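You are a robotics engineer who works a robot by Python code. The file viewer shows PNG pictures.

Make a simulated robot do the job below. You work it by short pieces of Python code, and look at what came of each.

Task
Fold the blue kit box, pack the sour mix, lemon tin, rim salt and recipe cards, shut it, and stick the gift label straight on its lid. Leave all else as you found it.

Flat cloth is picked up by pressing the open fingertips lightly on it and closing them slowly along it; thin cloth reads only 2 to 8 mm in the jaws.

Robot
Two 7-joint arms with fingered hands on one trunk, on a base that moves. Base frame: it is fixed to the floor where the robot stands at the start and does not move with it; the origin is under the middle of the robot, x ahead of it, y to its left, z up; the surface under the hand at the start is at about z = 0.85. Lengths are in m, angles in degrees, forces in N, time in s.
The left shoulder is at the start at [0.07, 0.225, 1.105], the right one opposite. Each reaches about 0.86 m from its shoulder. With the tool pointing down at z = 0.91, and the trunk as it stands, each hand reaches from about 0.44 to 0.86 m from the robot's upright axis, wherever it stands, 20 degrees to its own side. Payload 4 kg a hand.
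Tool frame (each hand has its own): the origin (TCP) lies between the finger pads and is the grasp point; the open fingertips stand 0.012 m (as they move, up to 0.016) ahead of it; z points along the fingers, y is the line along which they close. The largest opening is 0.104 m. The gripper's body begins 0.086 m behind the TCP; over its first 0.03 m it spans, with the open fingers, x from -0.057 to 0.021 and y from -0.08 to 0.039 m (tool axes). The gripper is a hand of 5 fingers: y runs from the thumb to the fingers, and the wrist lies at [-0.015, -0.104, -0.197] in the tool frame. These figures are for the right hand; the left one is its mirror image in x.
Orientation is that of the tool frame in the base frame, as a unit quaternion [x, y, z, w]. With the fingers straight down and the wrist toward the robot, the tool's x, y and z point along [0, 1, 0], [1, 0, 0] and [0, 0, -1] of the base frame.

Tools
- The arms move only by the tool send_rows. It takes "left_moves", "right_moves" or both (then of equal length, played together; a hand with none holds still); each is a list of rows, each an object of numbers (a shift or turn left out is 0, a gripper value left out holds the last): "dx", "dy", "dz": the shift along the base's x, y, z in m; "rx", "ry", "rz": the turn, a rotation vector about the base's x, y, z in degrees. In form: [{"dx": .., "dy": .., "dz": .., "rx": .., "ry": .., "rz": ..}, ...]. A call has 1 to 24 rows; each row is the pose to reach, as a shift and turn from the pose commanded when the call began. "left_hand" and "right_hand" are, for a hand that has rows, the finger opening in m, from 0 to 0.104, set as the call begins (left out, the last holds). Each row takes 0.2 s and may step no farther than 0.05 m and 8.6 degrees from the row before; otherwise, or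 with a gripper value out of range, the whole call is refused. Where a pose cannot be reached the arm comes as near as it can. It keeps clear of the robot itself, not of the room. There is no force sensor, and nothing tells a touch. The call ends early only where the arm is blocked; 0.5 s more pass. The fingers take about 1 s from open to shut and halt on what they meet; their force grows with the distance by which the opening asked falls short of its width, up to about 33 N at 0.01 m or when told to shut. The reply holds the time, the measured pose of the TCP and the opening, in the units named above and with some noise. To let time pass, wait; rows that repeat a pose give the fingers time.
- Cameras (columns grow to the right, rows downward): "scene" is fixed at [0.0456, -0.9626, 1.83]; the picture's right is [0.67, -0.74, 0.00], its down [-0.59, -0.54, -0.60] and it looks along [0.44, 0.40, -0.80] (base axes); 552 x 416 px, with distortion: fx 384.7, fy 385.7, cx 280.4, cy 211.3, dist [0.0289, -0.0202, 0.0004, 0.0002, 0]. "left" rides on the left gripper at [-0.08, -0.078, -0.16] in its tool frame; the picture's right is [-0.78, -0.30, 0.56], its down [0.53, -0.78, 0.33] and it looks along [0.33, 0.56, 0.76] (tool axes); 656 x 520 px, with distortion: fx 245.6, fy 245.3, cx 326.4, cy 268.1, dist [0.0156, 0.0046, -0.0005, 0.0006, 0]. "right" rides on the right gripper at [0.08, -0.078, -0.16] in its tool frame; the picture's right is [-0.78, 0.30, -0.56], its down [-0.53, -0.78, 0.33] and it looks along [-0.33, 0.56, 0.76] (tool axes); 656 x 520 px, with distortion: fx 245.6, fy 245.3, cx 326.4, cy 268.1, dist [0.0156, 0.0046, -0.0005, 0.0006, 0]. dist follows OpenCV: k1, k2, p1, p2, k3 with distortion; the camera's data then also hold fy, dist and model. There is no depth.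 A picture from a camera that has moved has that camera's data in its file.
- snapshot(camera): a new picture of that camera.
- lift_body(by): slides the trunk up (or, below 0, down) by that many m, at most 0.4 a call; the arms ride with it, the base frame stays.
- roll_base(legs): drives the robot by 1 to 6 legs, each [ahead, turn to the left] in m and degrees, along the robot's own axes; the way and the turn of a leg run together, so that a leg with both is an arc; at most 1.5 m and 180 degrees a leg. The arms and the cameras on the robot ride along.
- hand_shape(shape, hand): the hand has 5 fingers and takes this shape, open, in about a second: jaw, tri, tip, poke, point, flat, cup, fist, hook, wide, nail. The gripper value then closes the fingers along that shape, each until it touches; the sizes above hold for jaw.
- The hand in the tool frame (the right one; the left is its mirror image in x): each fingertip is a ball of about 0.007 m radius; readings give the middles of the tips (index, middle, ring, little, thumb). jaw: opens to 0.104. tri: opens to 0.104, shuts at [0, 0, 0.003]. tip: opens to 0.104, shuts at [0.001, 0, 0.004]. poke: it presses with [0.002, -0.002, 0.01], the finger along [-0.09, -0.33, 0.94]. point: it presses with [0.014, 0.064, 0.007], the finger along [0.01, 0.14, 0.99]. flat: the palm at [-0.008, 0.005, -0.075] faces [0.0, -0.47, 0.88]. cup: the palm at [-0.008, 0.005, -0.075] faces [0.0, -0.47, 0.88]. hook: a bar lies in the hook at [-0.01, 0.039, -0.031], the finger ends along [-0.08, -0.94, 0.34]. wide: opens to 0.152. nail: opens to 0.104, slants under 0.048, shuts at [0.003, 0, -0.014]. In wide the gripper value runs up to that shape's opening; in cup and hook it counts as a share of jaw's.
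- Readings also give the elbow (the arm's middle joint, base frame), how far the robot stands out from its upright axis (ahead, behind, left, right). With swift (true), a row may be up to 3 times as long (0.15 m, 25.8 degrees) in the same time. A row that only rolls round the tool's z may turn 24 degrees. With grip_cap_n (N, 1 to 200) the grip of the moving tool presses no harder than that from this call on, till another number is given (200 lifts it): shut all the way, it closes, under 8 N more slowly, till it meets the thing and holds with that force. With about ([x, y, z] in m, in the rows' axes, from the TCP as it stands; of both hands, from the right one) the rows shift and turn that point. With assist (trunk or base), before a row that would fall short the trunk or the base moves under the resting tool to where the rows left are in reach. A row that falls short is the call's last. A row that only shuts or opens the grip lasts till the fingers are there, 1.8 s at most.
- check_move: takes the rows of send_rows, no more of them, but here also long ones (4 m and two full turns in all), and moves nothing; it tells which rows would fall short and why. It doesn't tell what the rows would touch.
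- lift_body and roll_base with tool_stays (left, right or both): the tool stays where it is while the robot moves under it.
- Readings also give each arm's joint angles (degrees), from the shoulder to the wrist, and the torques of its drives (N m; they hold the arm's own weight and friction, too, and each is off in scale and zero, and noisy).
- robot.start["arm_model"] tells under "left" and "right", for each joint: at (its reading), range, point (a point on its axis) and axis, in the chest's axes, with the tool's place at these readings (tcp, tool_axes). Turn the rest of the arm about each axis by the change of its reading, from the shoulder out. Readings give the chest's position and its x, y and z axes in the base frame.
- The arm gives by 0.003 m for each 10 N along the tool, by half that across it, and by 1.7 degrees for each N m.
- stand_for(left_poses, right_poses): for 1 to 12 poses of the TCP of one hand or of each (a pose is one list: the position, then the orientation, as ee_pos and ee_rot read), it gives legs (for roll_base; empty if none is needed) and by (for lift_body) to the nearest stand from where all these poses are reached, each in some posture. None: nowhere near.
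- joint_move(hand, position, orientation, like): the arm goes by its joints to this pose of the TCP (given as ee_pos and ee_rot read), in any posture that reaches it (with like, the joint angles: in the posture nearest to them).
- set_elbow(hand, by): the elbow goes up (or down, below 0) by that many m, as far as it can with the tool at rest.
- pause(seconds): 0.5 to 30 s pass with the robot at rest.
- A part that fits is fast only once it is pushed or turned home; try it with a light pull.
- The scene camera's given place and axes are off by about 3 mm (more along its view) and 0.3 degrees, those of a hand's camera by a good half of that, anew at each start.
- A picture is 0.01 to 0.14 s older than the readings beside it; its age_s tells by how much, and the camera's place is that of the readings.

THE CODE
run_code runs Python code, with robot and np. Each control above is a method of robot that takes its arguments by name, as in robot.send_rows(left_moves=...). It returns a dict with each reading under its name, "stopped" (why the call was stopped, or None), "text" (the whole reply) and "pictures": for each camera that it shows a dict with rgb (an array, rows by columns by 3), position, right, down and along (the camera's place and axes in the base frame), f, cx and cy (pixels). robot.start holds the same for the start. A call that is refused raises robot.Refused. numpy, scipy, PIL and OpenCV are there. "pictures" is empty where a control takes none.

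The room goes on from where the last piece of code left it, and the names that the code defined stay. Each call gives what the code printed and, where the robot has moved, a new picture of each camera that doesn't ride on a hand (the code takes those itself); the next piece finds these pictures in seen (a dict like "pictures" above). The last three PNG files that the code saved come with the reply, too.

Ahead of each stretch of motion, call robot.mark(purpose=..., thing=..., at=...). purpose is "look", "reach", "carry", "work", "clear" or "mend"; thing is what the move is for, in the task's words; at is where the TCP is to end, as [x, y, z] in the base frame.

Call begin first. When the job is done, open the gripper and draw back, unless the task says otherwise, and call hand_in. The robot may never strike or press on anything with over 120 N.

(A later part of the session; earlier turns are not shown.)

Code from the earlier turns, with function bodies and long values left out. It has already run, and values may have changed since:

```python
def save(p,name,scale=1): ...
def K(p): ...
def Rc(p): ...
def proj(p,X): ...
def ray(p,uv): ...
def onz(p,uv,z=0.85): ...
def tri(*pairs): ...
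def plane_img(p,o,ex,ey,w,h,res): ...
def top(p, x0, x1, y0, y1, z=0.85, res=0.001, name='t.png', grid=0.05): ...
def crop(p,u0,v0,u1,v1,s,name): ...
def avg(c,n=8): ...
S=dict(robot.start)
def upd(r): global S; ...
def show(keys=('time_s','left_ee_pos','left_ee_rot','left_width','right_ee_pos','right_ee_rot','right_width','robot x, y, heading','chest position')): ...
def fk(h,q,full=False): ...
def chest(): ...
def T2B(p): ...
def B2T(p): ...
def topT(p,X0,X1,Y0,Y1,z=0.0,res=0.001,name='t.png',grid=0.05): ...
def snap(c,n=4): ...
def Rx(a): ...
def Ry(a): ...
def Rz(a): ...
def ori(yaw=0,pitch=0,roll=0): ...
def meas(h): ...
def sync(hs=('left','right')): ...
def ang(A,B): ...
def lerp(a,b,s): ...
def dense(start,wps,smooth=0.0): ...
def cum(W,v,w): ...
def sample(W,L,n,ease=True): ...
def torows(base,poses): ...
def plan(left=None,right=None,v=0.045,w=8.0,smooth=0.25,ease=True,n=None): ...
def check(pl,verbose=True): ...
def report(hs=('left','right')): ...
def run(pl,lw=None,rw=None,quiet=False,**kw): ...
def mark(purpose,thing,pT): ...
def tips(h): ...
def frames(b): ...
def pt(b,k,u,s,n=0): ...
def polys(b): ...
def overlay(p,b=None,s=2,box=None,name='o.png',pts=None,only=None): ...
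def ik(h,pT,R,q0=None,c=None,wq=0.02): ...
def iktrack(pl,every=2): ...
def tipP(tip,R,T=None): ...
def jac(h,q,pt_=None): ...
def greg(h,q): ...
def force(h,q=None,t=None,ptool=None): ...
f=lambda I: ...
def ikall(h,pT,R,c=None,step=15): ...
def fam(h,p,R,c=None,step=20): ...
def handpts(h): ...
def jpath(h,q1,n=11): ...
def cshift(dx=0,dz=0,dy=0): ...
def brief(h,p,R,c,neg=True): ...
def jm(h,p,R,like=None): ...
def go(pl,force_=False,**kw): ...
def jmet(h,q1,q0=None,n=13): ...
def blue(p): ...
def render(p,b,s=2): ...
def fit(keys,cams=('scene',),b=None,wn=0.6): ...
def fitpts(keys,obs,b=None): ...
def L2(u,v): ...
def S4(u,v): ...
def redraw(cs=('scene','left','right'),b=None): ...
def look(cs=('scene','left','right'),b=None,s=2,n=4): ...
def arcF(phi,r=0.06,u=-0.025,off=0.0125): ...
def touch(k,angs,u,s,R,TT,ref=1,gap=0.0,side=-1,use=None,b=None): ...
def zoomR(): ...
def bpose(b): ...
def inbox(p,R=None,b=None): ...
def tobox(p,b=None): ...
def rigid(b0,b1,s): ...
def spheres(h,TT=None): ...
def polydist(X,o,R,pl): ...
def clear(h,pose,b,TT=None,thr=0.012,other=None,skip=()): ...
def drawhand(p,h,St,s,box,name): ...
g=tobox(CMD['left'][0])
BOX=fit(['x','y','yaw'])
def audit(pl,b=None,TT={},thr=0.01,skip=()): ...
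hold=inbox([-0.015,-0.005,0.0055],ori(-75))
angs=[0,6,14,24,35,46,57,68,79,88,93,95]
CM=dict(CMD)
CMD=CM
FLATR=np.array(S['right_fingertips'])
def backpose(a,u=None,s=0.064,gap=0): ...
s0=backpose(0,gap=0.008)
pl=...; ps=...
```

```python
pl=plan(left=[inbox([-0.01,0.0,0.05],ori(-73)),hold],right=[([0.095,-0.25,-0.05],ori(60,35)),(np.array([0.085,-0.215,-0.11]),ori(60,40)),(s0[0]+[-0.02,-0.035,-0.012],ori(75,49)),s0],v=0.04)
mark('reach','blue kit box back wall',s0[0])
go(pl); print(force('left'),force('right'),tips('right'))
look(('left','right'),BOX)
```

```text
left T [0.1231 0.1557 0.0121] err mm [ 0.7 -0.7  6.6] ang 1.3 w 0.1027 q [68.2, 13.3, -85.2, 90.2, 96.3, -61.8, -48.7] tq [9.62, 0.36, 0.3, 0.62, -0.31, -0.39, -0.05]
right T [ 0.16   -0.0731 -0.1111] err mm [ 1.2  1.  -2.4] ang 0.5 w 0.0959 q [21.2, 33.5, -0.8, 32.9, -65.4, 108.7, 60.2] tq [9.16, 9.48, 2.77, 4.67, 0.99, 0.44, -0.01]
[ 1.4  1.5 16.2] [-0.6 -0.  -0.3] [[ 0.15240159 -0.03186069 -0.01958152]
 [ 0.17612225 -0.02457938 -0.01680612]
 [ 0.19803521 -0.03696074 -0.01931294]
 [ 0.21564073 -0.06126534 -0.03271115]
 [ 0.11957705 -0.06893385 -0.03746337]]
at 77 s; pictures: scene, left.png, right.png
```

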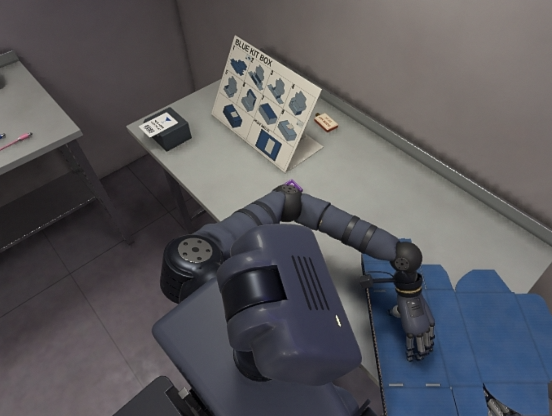

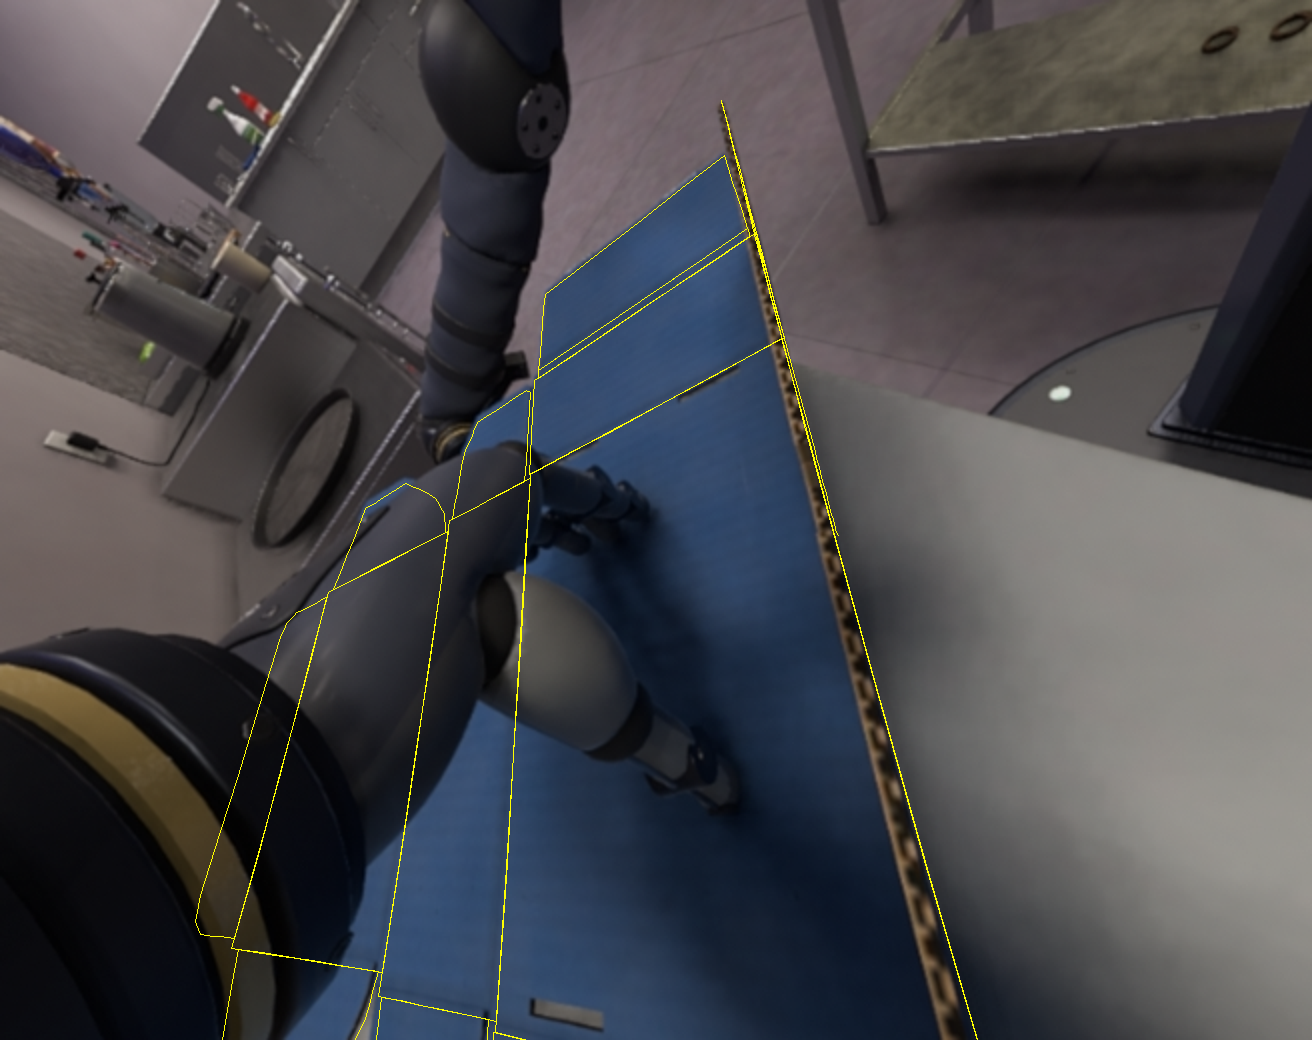

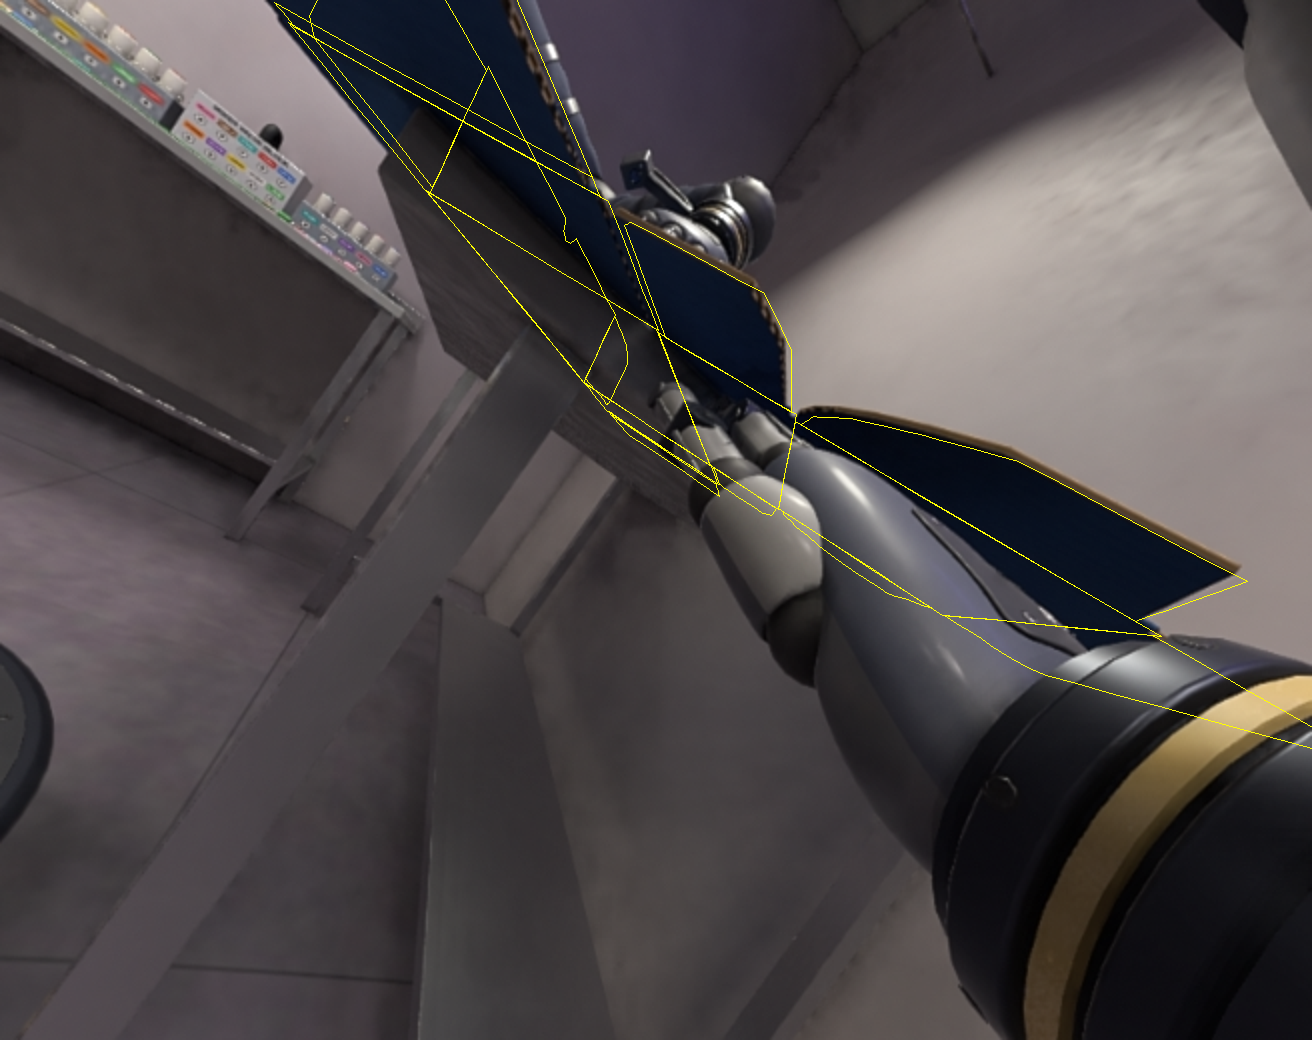

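```python
angs=[0,6,14,24,35,46,57,68,79,88,95,98]
ps=[backpose(a) for a in angs]
mark('work','blue kit box back wall',ps[-1][0])
go({'right':ps}); print(force('left'),force('right'))
BOX['B']=97
look(('scene','left','right'),BOX)
```

```text
right T [ 0.1752 -0.0445  0.0237] err mm [2.8 1.2 0.7] ang 0.1 w 0.0 q [25.0, 50.7, -16.6, 85.8, -74.2, 96.7, 96.5] tq [10.47, 7.77, 5.23, 4.29, 1.4, 0.28, -0.18]
[ 1.   3.7 17.8] [ 1.7 -2.5 -0.9]
at 81 s; pictures: scene, scene.png, left.png, right.png
```

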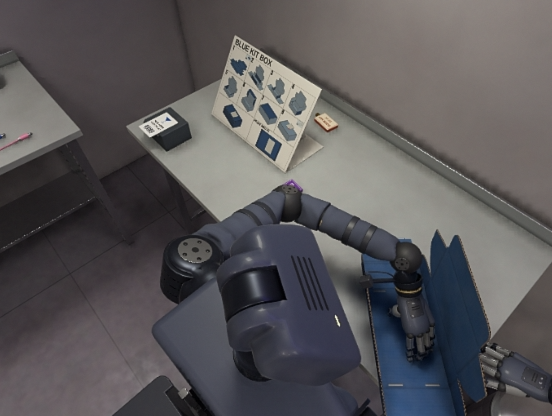

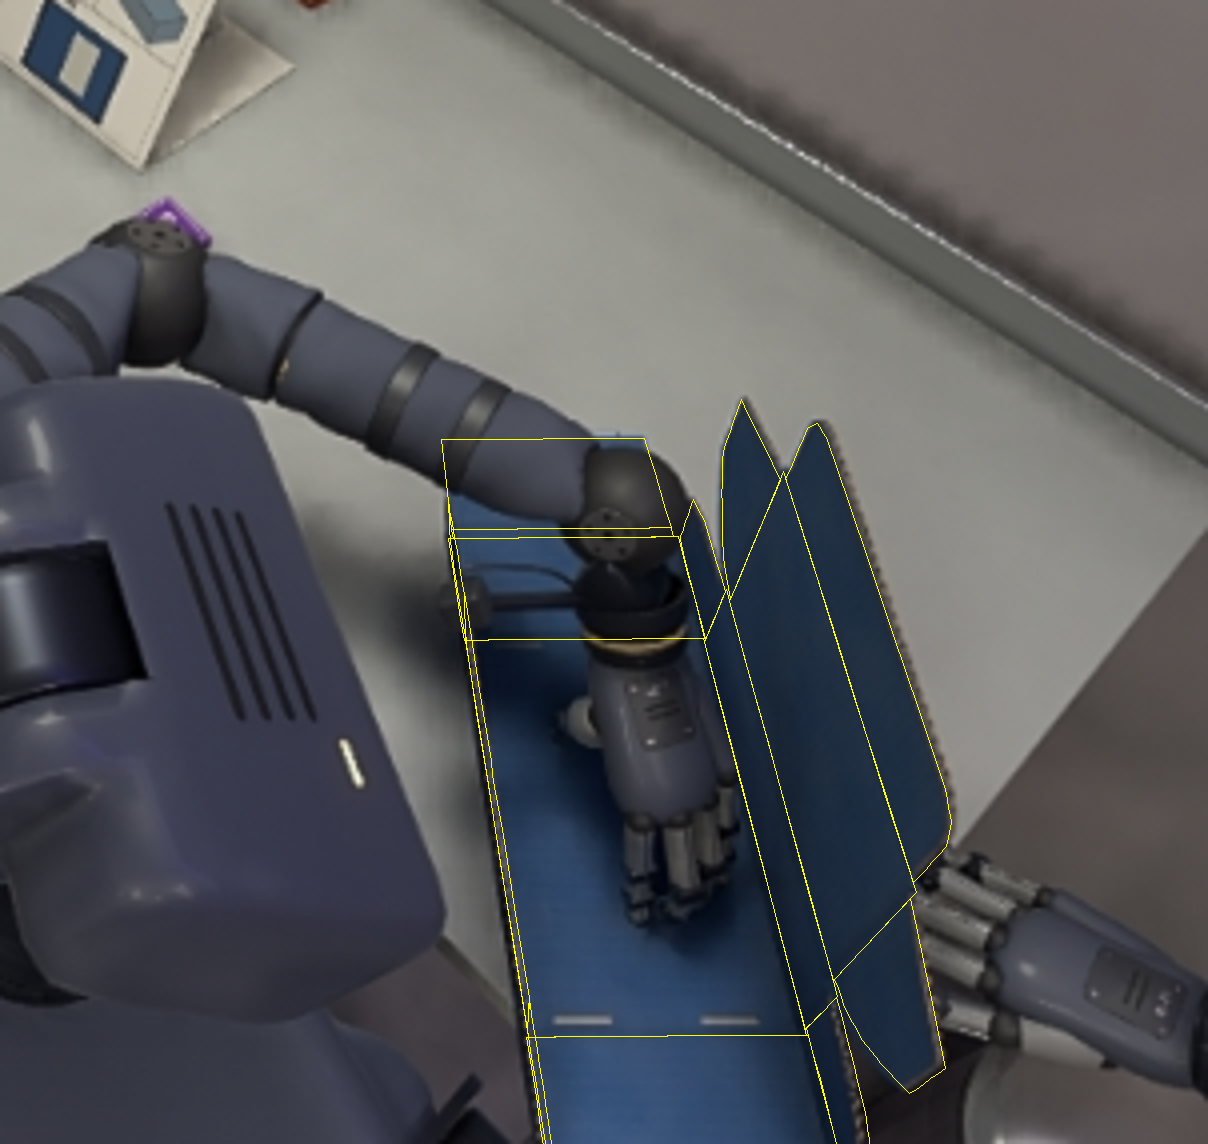

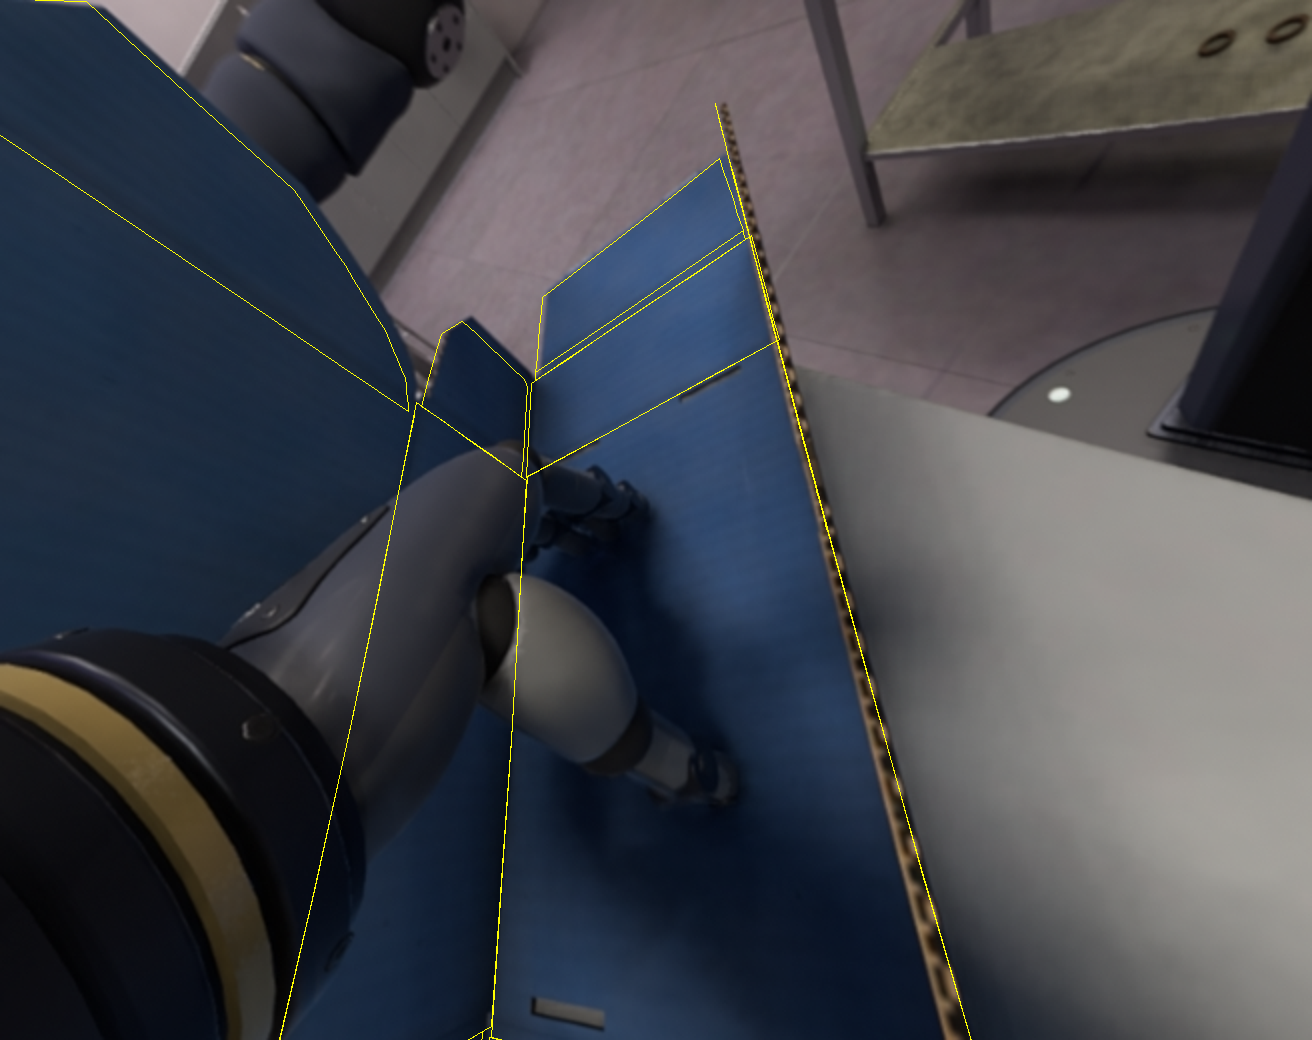

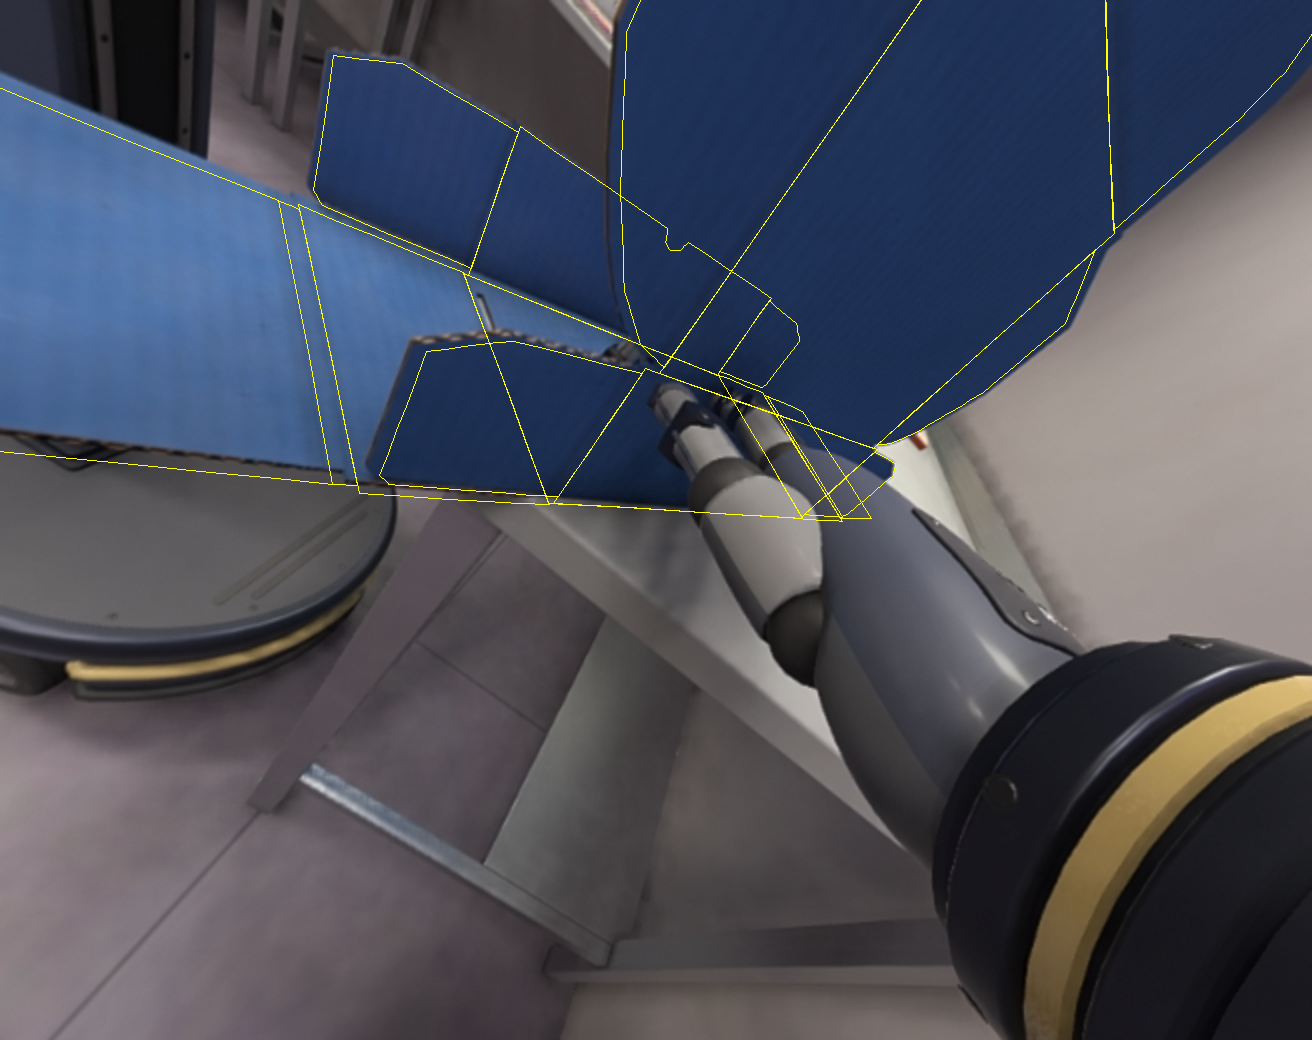

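```python
FLATL=np.array([[0.0106,0.0933,-0.0209],[-0.0109,0.1072,-0.0192],[-0.0326,0.0986,-0.0246],[-0.0535,0.0731,-0.0326],[0.0407,0.0559,-0.0476]])*[-1,1,1]
FLATR=np.array(S['right_fingertips'])
def frontL(a,gap=0,u=-0.06): return touch('F',dict(F=a),u,0.06,ori(BOX['yaw']-32,np.interp(a,[80,150],[14,8])),FLATL,gap=gap,use=[0,1,2])
def backpose2(a,gap=0):
    p=np.interp(a,[0,20,60,100,140],[52,45,27,14,8]); uu=np.interp(a,[60,100],[-0.055,-0.04])
    return touch('B',dict(B=a),uu,0.062,ori(100,p),FLATR,use=[0,1],gap=gap)
p0=tobox(CMD['left'][0])
f0=frontL(79,0.012)
wl=[inbox(p0+[-0.005,0,0.10],ori(-72)),inbox([-0.12,0.02,0.125],ori(-50,5)),(f0[0]+[-0.005,0.015,0.03],f0[1]),f0]
pl=plan(left=wl); print(check(pl,False)['text'].split('\n')[0]); audit(pl,dict(BOX,B=60)); iktrack(pl,3)
pairs=[(58,79),(70,84),(82,97),(94,110),(106,119),(118,127),(128,135),(137,143),(143,148),(145,150)]
pl2={'left':[frontL(f) for b,f in pairs],'right':[backpose2(b) for b,f in pairs]}
audit(pl2,[dict(BOX,B=b,F=f) for b,f in pairs],{'left':FLATL},thr=0.015)
print(check({'left':pl['left']+pl2['left']},False)['text'].split('\n')[0])
```

```text
left hand would fall short: row 8, 9, 10 (row 8: joint 4 at its end (1 is at the shoulder); short by 0.03 m and 4.0 degrees; the last pose is in reach with the trunk moved by 0.05 m; with assist the robot looks for a place from which the rows are in reach)
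left 0 {'hand': ('link', 'mid', 29)}
left 0 [ 70  13 -85  92  96 -63 -46] e 0.0 0.0 elbow [0.09 0.54 0.23] wrist [0.18 0.24 0.22]
left 3 [ 76  26 -80 114  93 -61 -20] e 0.0 0.0 elbow [0.08 0.62 0.27] wrist [0.13 0.31 0.31]
left 6 [ 61  48 -80 142  60 -52  11] e 0.0 0.0 elbow [-0.01  0.71  0.22] wrist [0.   0.41 0.26]
left 9 [ 52  52 -96 144  25 -40  29] e 3.1 0.9 elbow [-0.05  0.73  0.2 ] wrist [-0.05  0.42  0.18]
left 0 {'F': ('ring', 0)}
left 1 {'F': ('ring', 0)}
left 2 {'F': ('ring', 0)}
left 3 {'F': ('ring', 0)}
left 4 {'F': ('ring', 0)}
left 5 {'F': ('ring', 0)}
left 6 {'F': ('mid', 0)}
left 7 {'F': ('mid', 0)}
left 8 {'F': ('mid', 0), 'T': ('wrist', 12)}
left 9 {'F': ('mid', 0), 'L': ('palm', 13), 'T': ('wrist', 1)}
right 0 {'B': ('idx', 0), 'L': ('link', 6)}
right 1 {'B': ('idx', 0), 'L': ('link', 7)}
right 2 {'B': ('idx', 0), 'L': ('idx', 7)}
right 3 {'B': ('idx', 0), 'L': ('idx', 5)}
right 4 {'B': ('idx', 0), 'L': ('idx', 4)}
right 5 {'B': ('idx', 0), 'L': ('idx', 3)}
right 6 {'B': ('idx', 0), 'L': ('idx', 3)}
right 7 {'B': ('mid', 0), 'L': ('idx', 4)}
right 8 {'B': ('mid', 0), 'L': ('idx', 5)}
right 9 {'B': ('mid', 0), 'L': ('idx', 5)}
left hand would fall short: row 8, 9, 10 (row 8: joint 4 at its end (1 is at the shoulder); short by 0.03 m and 4.0 degrees; another posture of the arm reaches the last pose; with assist the robot looks for a place from which the rows are in reach)
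at 85 s; pictures: scene
```

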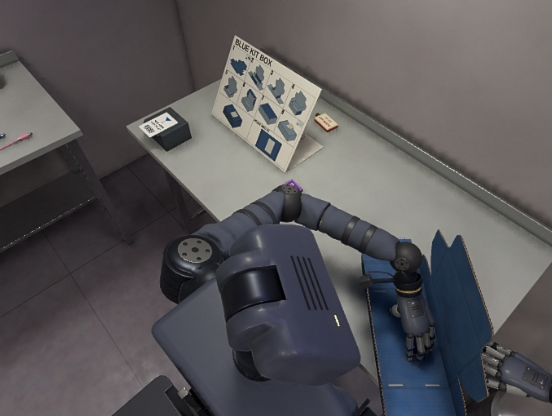

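```python
def frontL(a,gap=0,u=-0.062): return touch('F',dict(F=a),u,0.06,ori(BOX['yaw']-42,np.interp(a,[80,150],[22,18])),FLATL,gap=gap,use=[0,1,2,3])
f0=frontL(79,0.012)
wl=[inbox(p0+[-0.005,0,0.10],ori(-72)),inbox([-0.125,-0.02,0.115],ori(-60,10)),(f0[0]+[-0.008,0.0,0.04],f0[1]),f0]
pl=plan(left=wl); print(check(pl,False)['text'].split('\n')[0]); audit(pl,dict(BOX,B=60)); iktrack(pl,3)
pairs=[(58,79),(70,84),(82,97),(94,110),(106,119),(118,127),(128,135),(137,143),(143,148),(145,150)]
pl2={'left':[frontL(f) for b,f in pairs],'right':[backpose2(b) for b,f in pairs]}
audit({'left':pl2['left']},[dict(BOX,B=b,F=f) for b,f in pairs],{'left':FLATL},thr=0.02)
print(check({'left':pl['left']+pl2['left']},False)['text'].split('\n')[0])
print(np.round(tobox(f0[0]+FLATL@f0[1].T),3))
```

```text
every row is in reach
left 0 {'hand': ('link', 'mid', 28)}
left 5 {'F': ('ring', 9)}
left 8 {'table': ('mid', 9)}
left 0 [ 70  13 -85  92  96 -63 -45] e 0.0 0.0 elbow [0.09 0.54 0.23] wrist [0.18 0.24 0.22]
left 3 [ 73  28 -80 118  93 -58 -22] e 0.0 0.0 elbow [0.07 0.62 0.25] wrist [0.11 0.32 0.29]
left 6 [ 47  54 -81 141  59 -35  -6] e 0.0 0.0 elbow [-0.07  0.74  0.19] wrist [-0.01  0.43  0.19]
left 8 [ 40  56 -84 136  54 -26 -10] e 0.0 0.0 elbow [-0.09  0.74  0.18] wrist [-0.02  0.45  0.14]
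left 0 {'F': ('ring', 0)}
left 1 {'F': ('ring', 0)}
left 2 {'F': ('ring', 0)}
left 3 {'F': ('ring', 0)}
left 4 {'F': ('ring', 0)}
left 5 {'F': ('ring', 0)}
left 6 {'F': ('ring', 0)}
left 7 {'F': ('ring', 0)}
left 8 {'F': ('ring', 0)}
left 9 {'F': ('ring', 0), 'L': ('link', 18), 'T': ('wrist', 19)}
every row is in reach
[[-0.145 -0.069  0.052]
 [-0.12  -0.062  0.056]
 [-0.113 -0.039  0.057]
 [-0.119 -0.006  0.055]
 [-0.198 -0.061  0.063]]
at 87 s; pictures: scene
```

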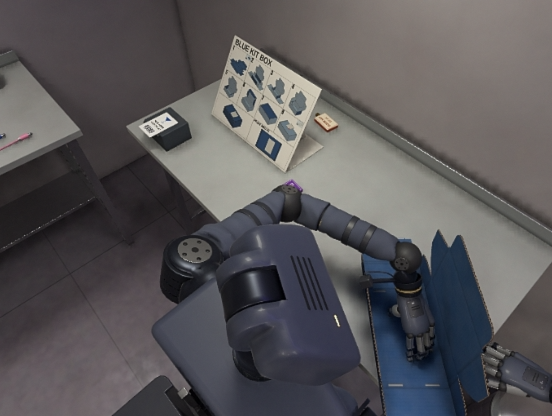

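```python
def backpose2(a,gap=0):
    p=np.interp(a,[0,20,60,100,140],[52,45,27,14,8]); uu=np.interp(a,[60,100],[-0.04,-0.03])
    return touch('B',dict(B=a),uu,0.062,ori(100,p),FLATR,use=[0,1],gap=gap)
ps=[backpose(a) for a in (90,76,62)]+[backpose2(52),backpose2(50)]
mark('clear','blue kit box back wall',ps[-1][0])
go({'right':ps},quiet=True)
hi=(f0[0]+[-0.008,0.0,0.07],f0[1])
mark('reach','blue kit box front wall',f0[0])
go(plan(left=[wl[0],inbox([-0.115,-0.01,0.125],ori(-62,10)),hi]),quiet=True)
upd(robot.hand_shape(shape='flat',hand='left'))
go(plan(left=[f0],v=0.035))
print(S['left_fingertips'])
BOX['B']=58
look((),BOX); BOX=fit(['x','y','yaw','B']); redraw()
```

```text
left hand would fall short: row 9 (row 9: joint 4 at its end (1 is at the shoulder); short by 0.012 m and 3.0 degrees; the last pose is in reach with the trunk moved by 0.05 m; with assist the robot looks for a place from which the rows are in reach)
left fingertips at the last pose, as now bent (base frame): [[0.36, -0.883, 0.936], [0.377, -0.882, 0.935], [0.394, -0.883, 0.939], [0.409, -0.872, 0.956], [0.364, -0.777, 0.895]]
Traceback (most recent call last):
  File "code55", line 10, in <module>
    go(plan(left=[wl[0],inbox([-0.115,-0.01,0.125],ori(-62,10)),hi]),quiet=True)
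    ~~^^^^^^^^^^^^^^^^^^^^^^^^^^^^^^^^^^^^^^^^^^^^^^^^^^^^^^^^^^^^^^^^^^^^^^^^^^
  File "code26", line 11, in go
    print(r['text']); raise RuntimeError('not sent')
                      ^^^^^^^^^^^^^^^^^^^^^^^^^^^^^^
RuntimeError: not sent
at 90 s; pictures: scene
```

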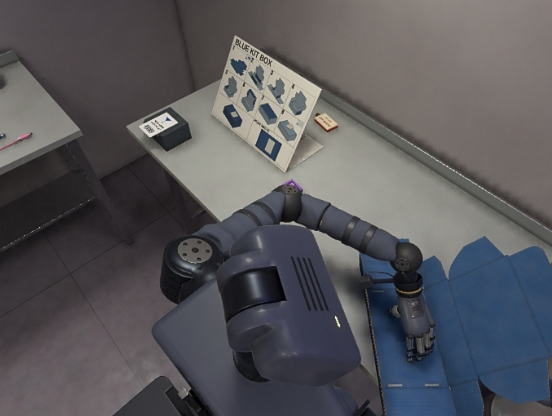

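```python
w1=inbox([-0.115,0.0,0.115],ori(-66,8))
mark('reach','blue kit box front wall',f0[0])
go(plan(left=[wl[0],w1]),quiet=True)
upd(robot.hand_shape(shape='flat',hand='left'))
pl=plan(left=[(f0[0]+[-0.004,-0.01,0.04],ori(BOX['yaw']-46,20)),f0],v=0.035); audit(pl,dict(BOX,B=55)); go(pl)
print(S['left_fingertips'])
BOX['B']=55
look((),BOX); BOX=fit(['x','y','yaw','B']); redraw()
```

```text
left 3 {'F': ('ring', 6)}
left T [-0.0139  0.2734 -0.0023] err mm [ 1.5 -0.4  0.1] ang 0.2 w 0.0 q [41.3, 56.2, -84.9, 136.2, 54.3, -26.3, -9.7] tq [7.8, 4.11, 2.93, 3.83, 0.1, 1.06, -0.05]
[[-0.0125, 0.0938, -0.0212], [0.0113, 0.1057, -0.0183], [0.0332, 0.0967, -0.0241], [0.0548, 0.0764, -0.0355], [-0.0411, 0.0557, -0.0475]]
{'x': 0.136, 'y': 0.152, 'yaw': -41.2, 'B': 58.3} 2430
at 95 s; pictures: scene, scene.png, left.png, right.png
```

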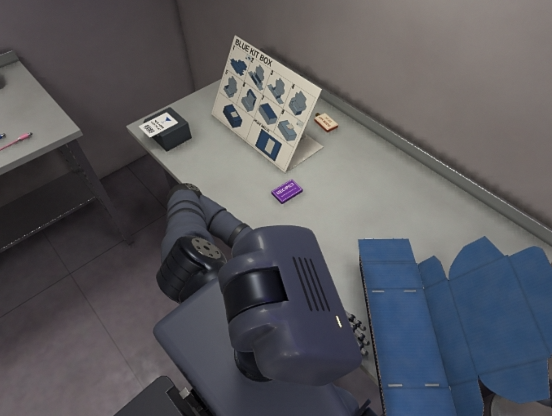

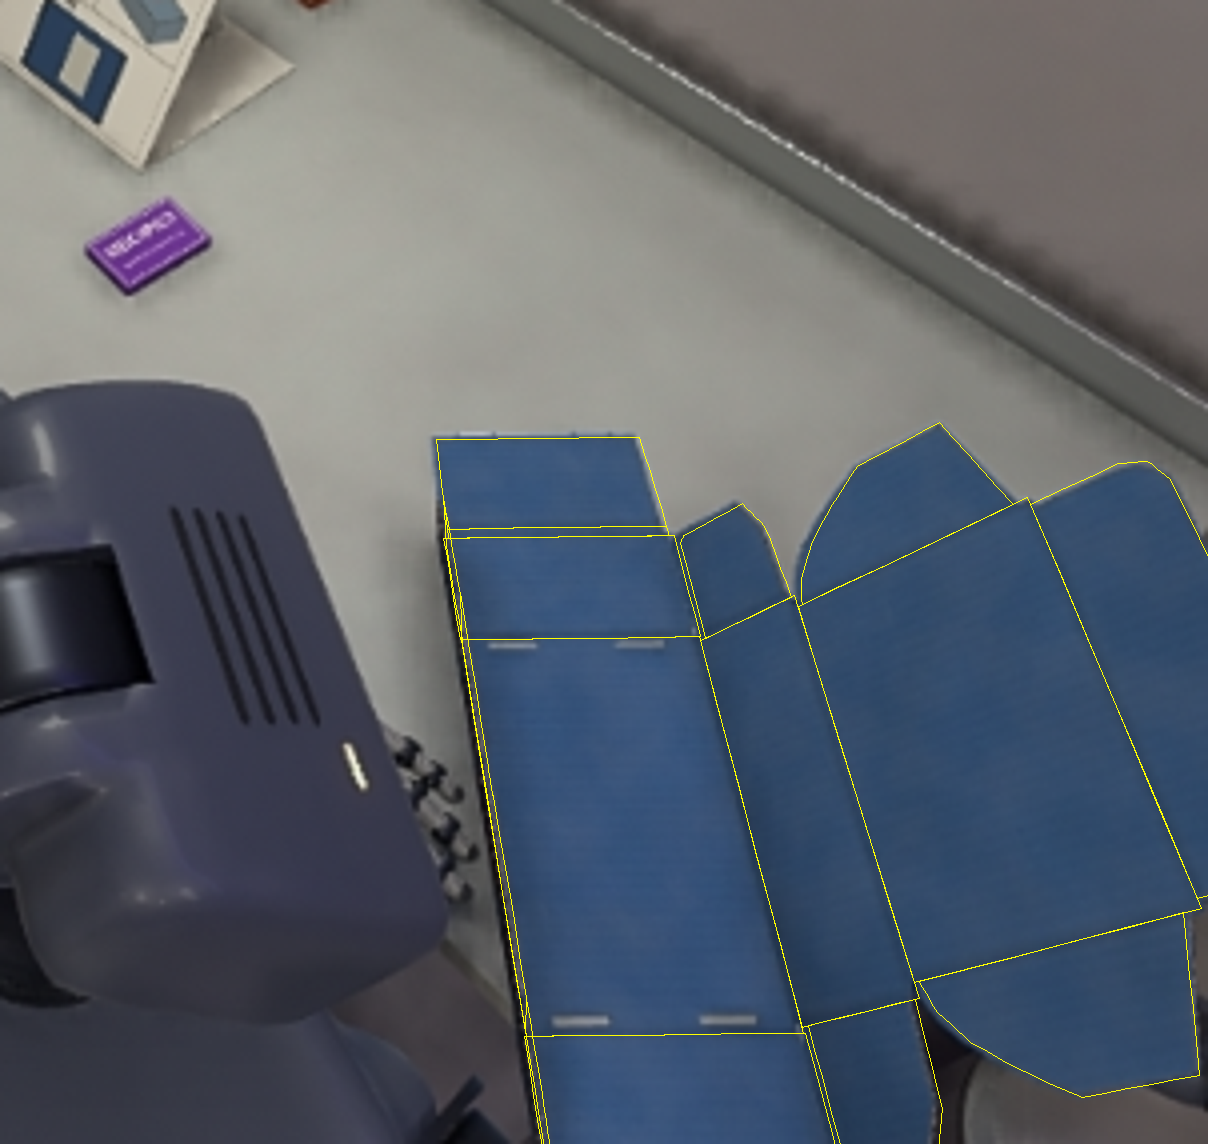

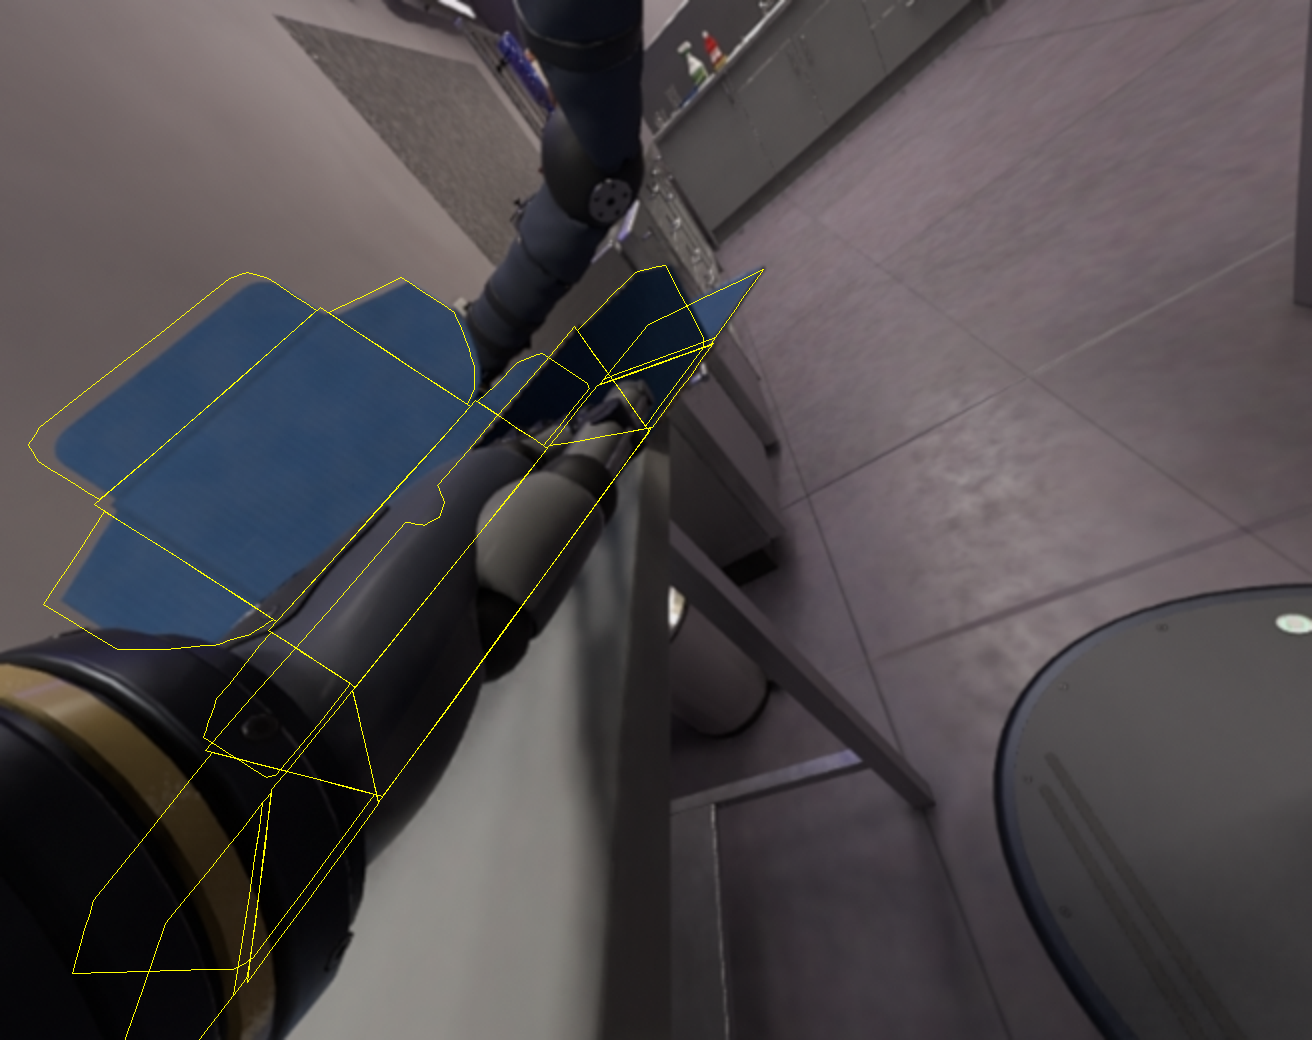

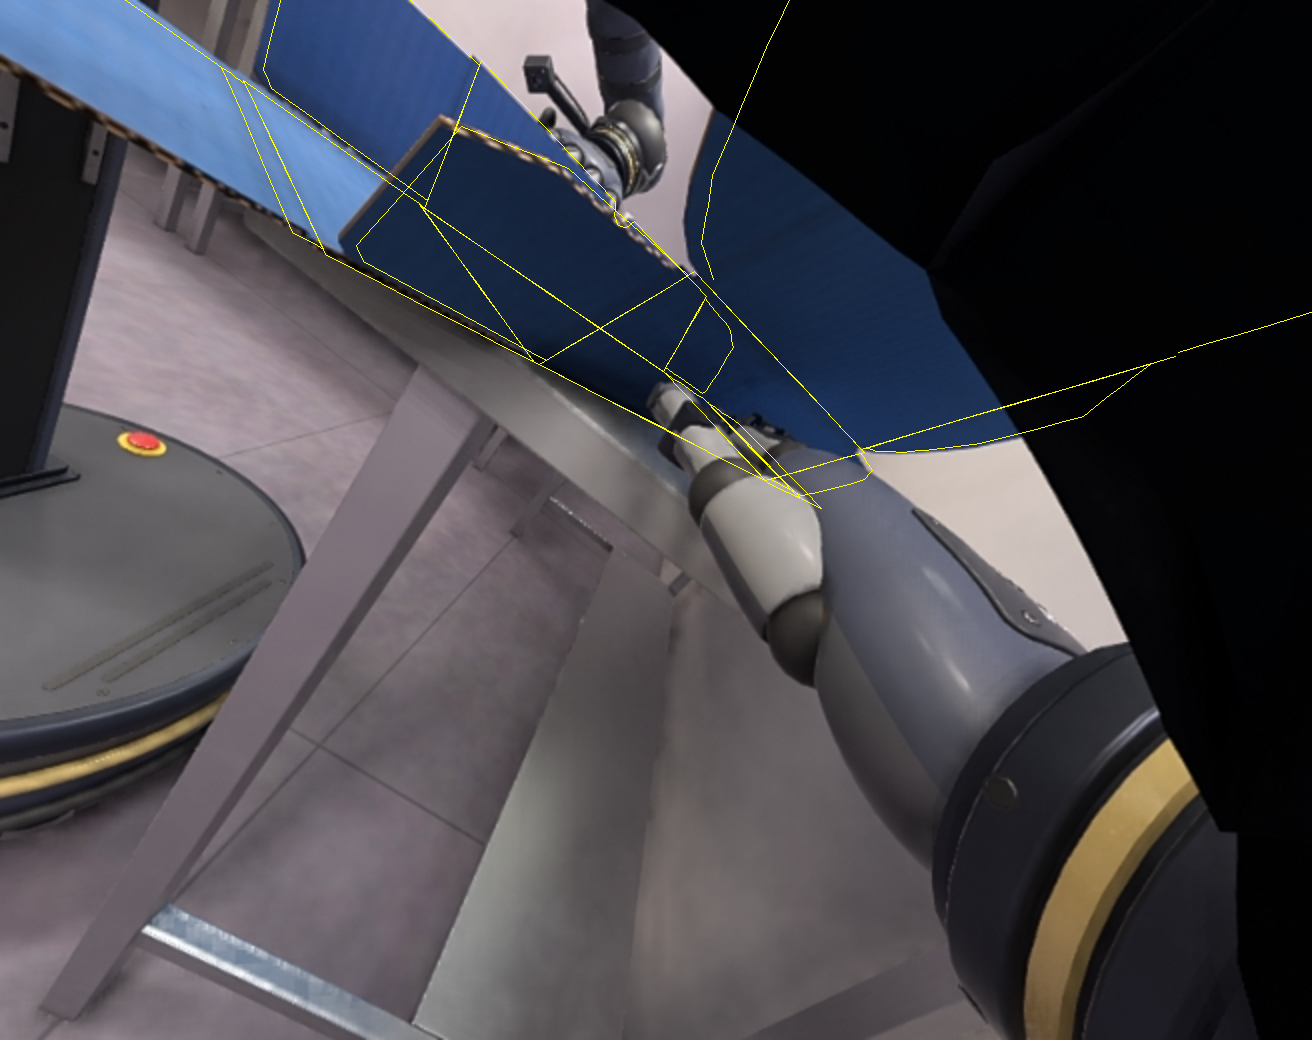

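```python
FLATL=np.array(S['left_fingertips']); FLATR=np.array(S['right_fingertips'])
pairs=[(57,79),(68,87),(80,99),(92,111),(104,119),(116,126),(127,134),(136,142),(142,147),(144,149)]
pl2={'left':[frontL(f) for b,f in pairs],'right':[backpose2(b) for b,f in pairs]}
mark('work','blue kit box walls',pl2['right'][-1][0])
go(pl2); print(force('left'),force('right'))
BOX.update(B=144,F=149)
look(('scene','left','right'),BOX)
```

```text
left T [ 0.0445  0.2197 -0.0062] err mm [-1.8 -1.5  2.7] ang 2.1 w 0.0 q [46.7, 42.1, -82.6, 125.1, 56.9, -32.9, -7.3] tq [9.25, 3.58, 3.8, -0.32, -0.23, 0.34, 0.25]
right T [ 0.1552 -0.0019  0.0118] err mm [ 1.4 -0.7  0.3] ang 0.9 w 0.0958 q [22.2, 50.5, -19.3, 97.6, -80.6, 90.6, 105.3] tq [7.48, 5.73, 3.29, 4.81, 1.11, 0.49, -0.23]
[-4.5  4.2  9.6] [ 3.8 -4.3  3.8]
at 97 s; pictures: scene, scene.png, left.png, right.png
```

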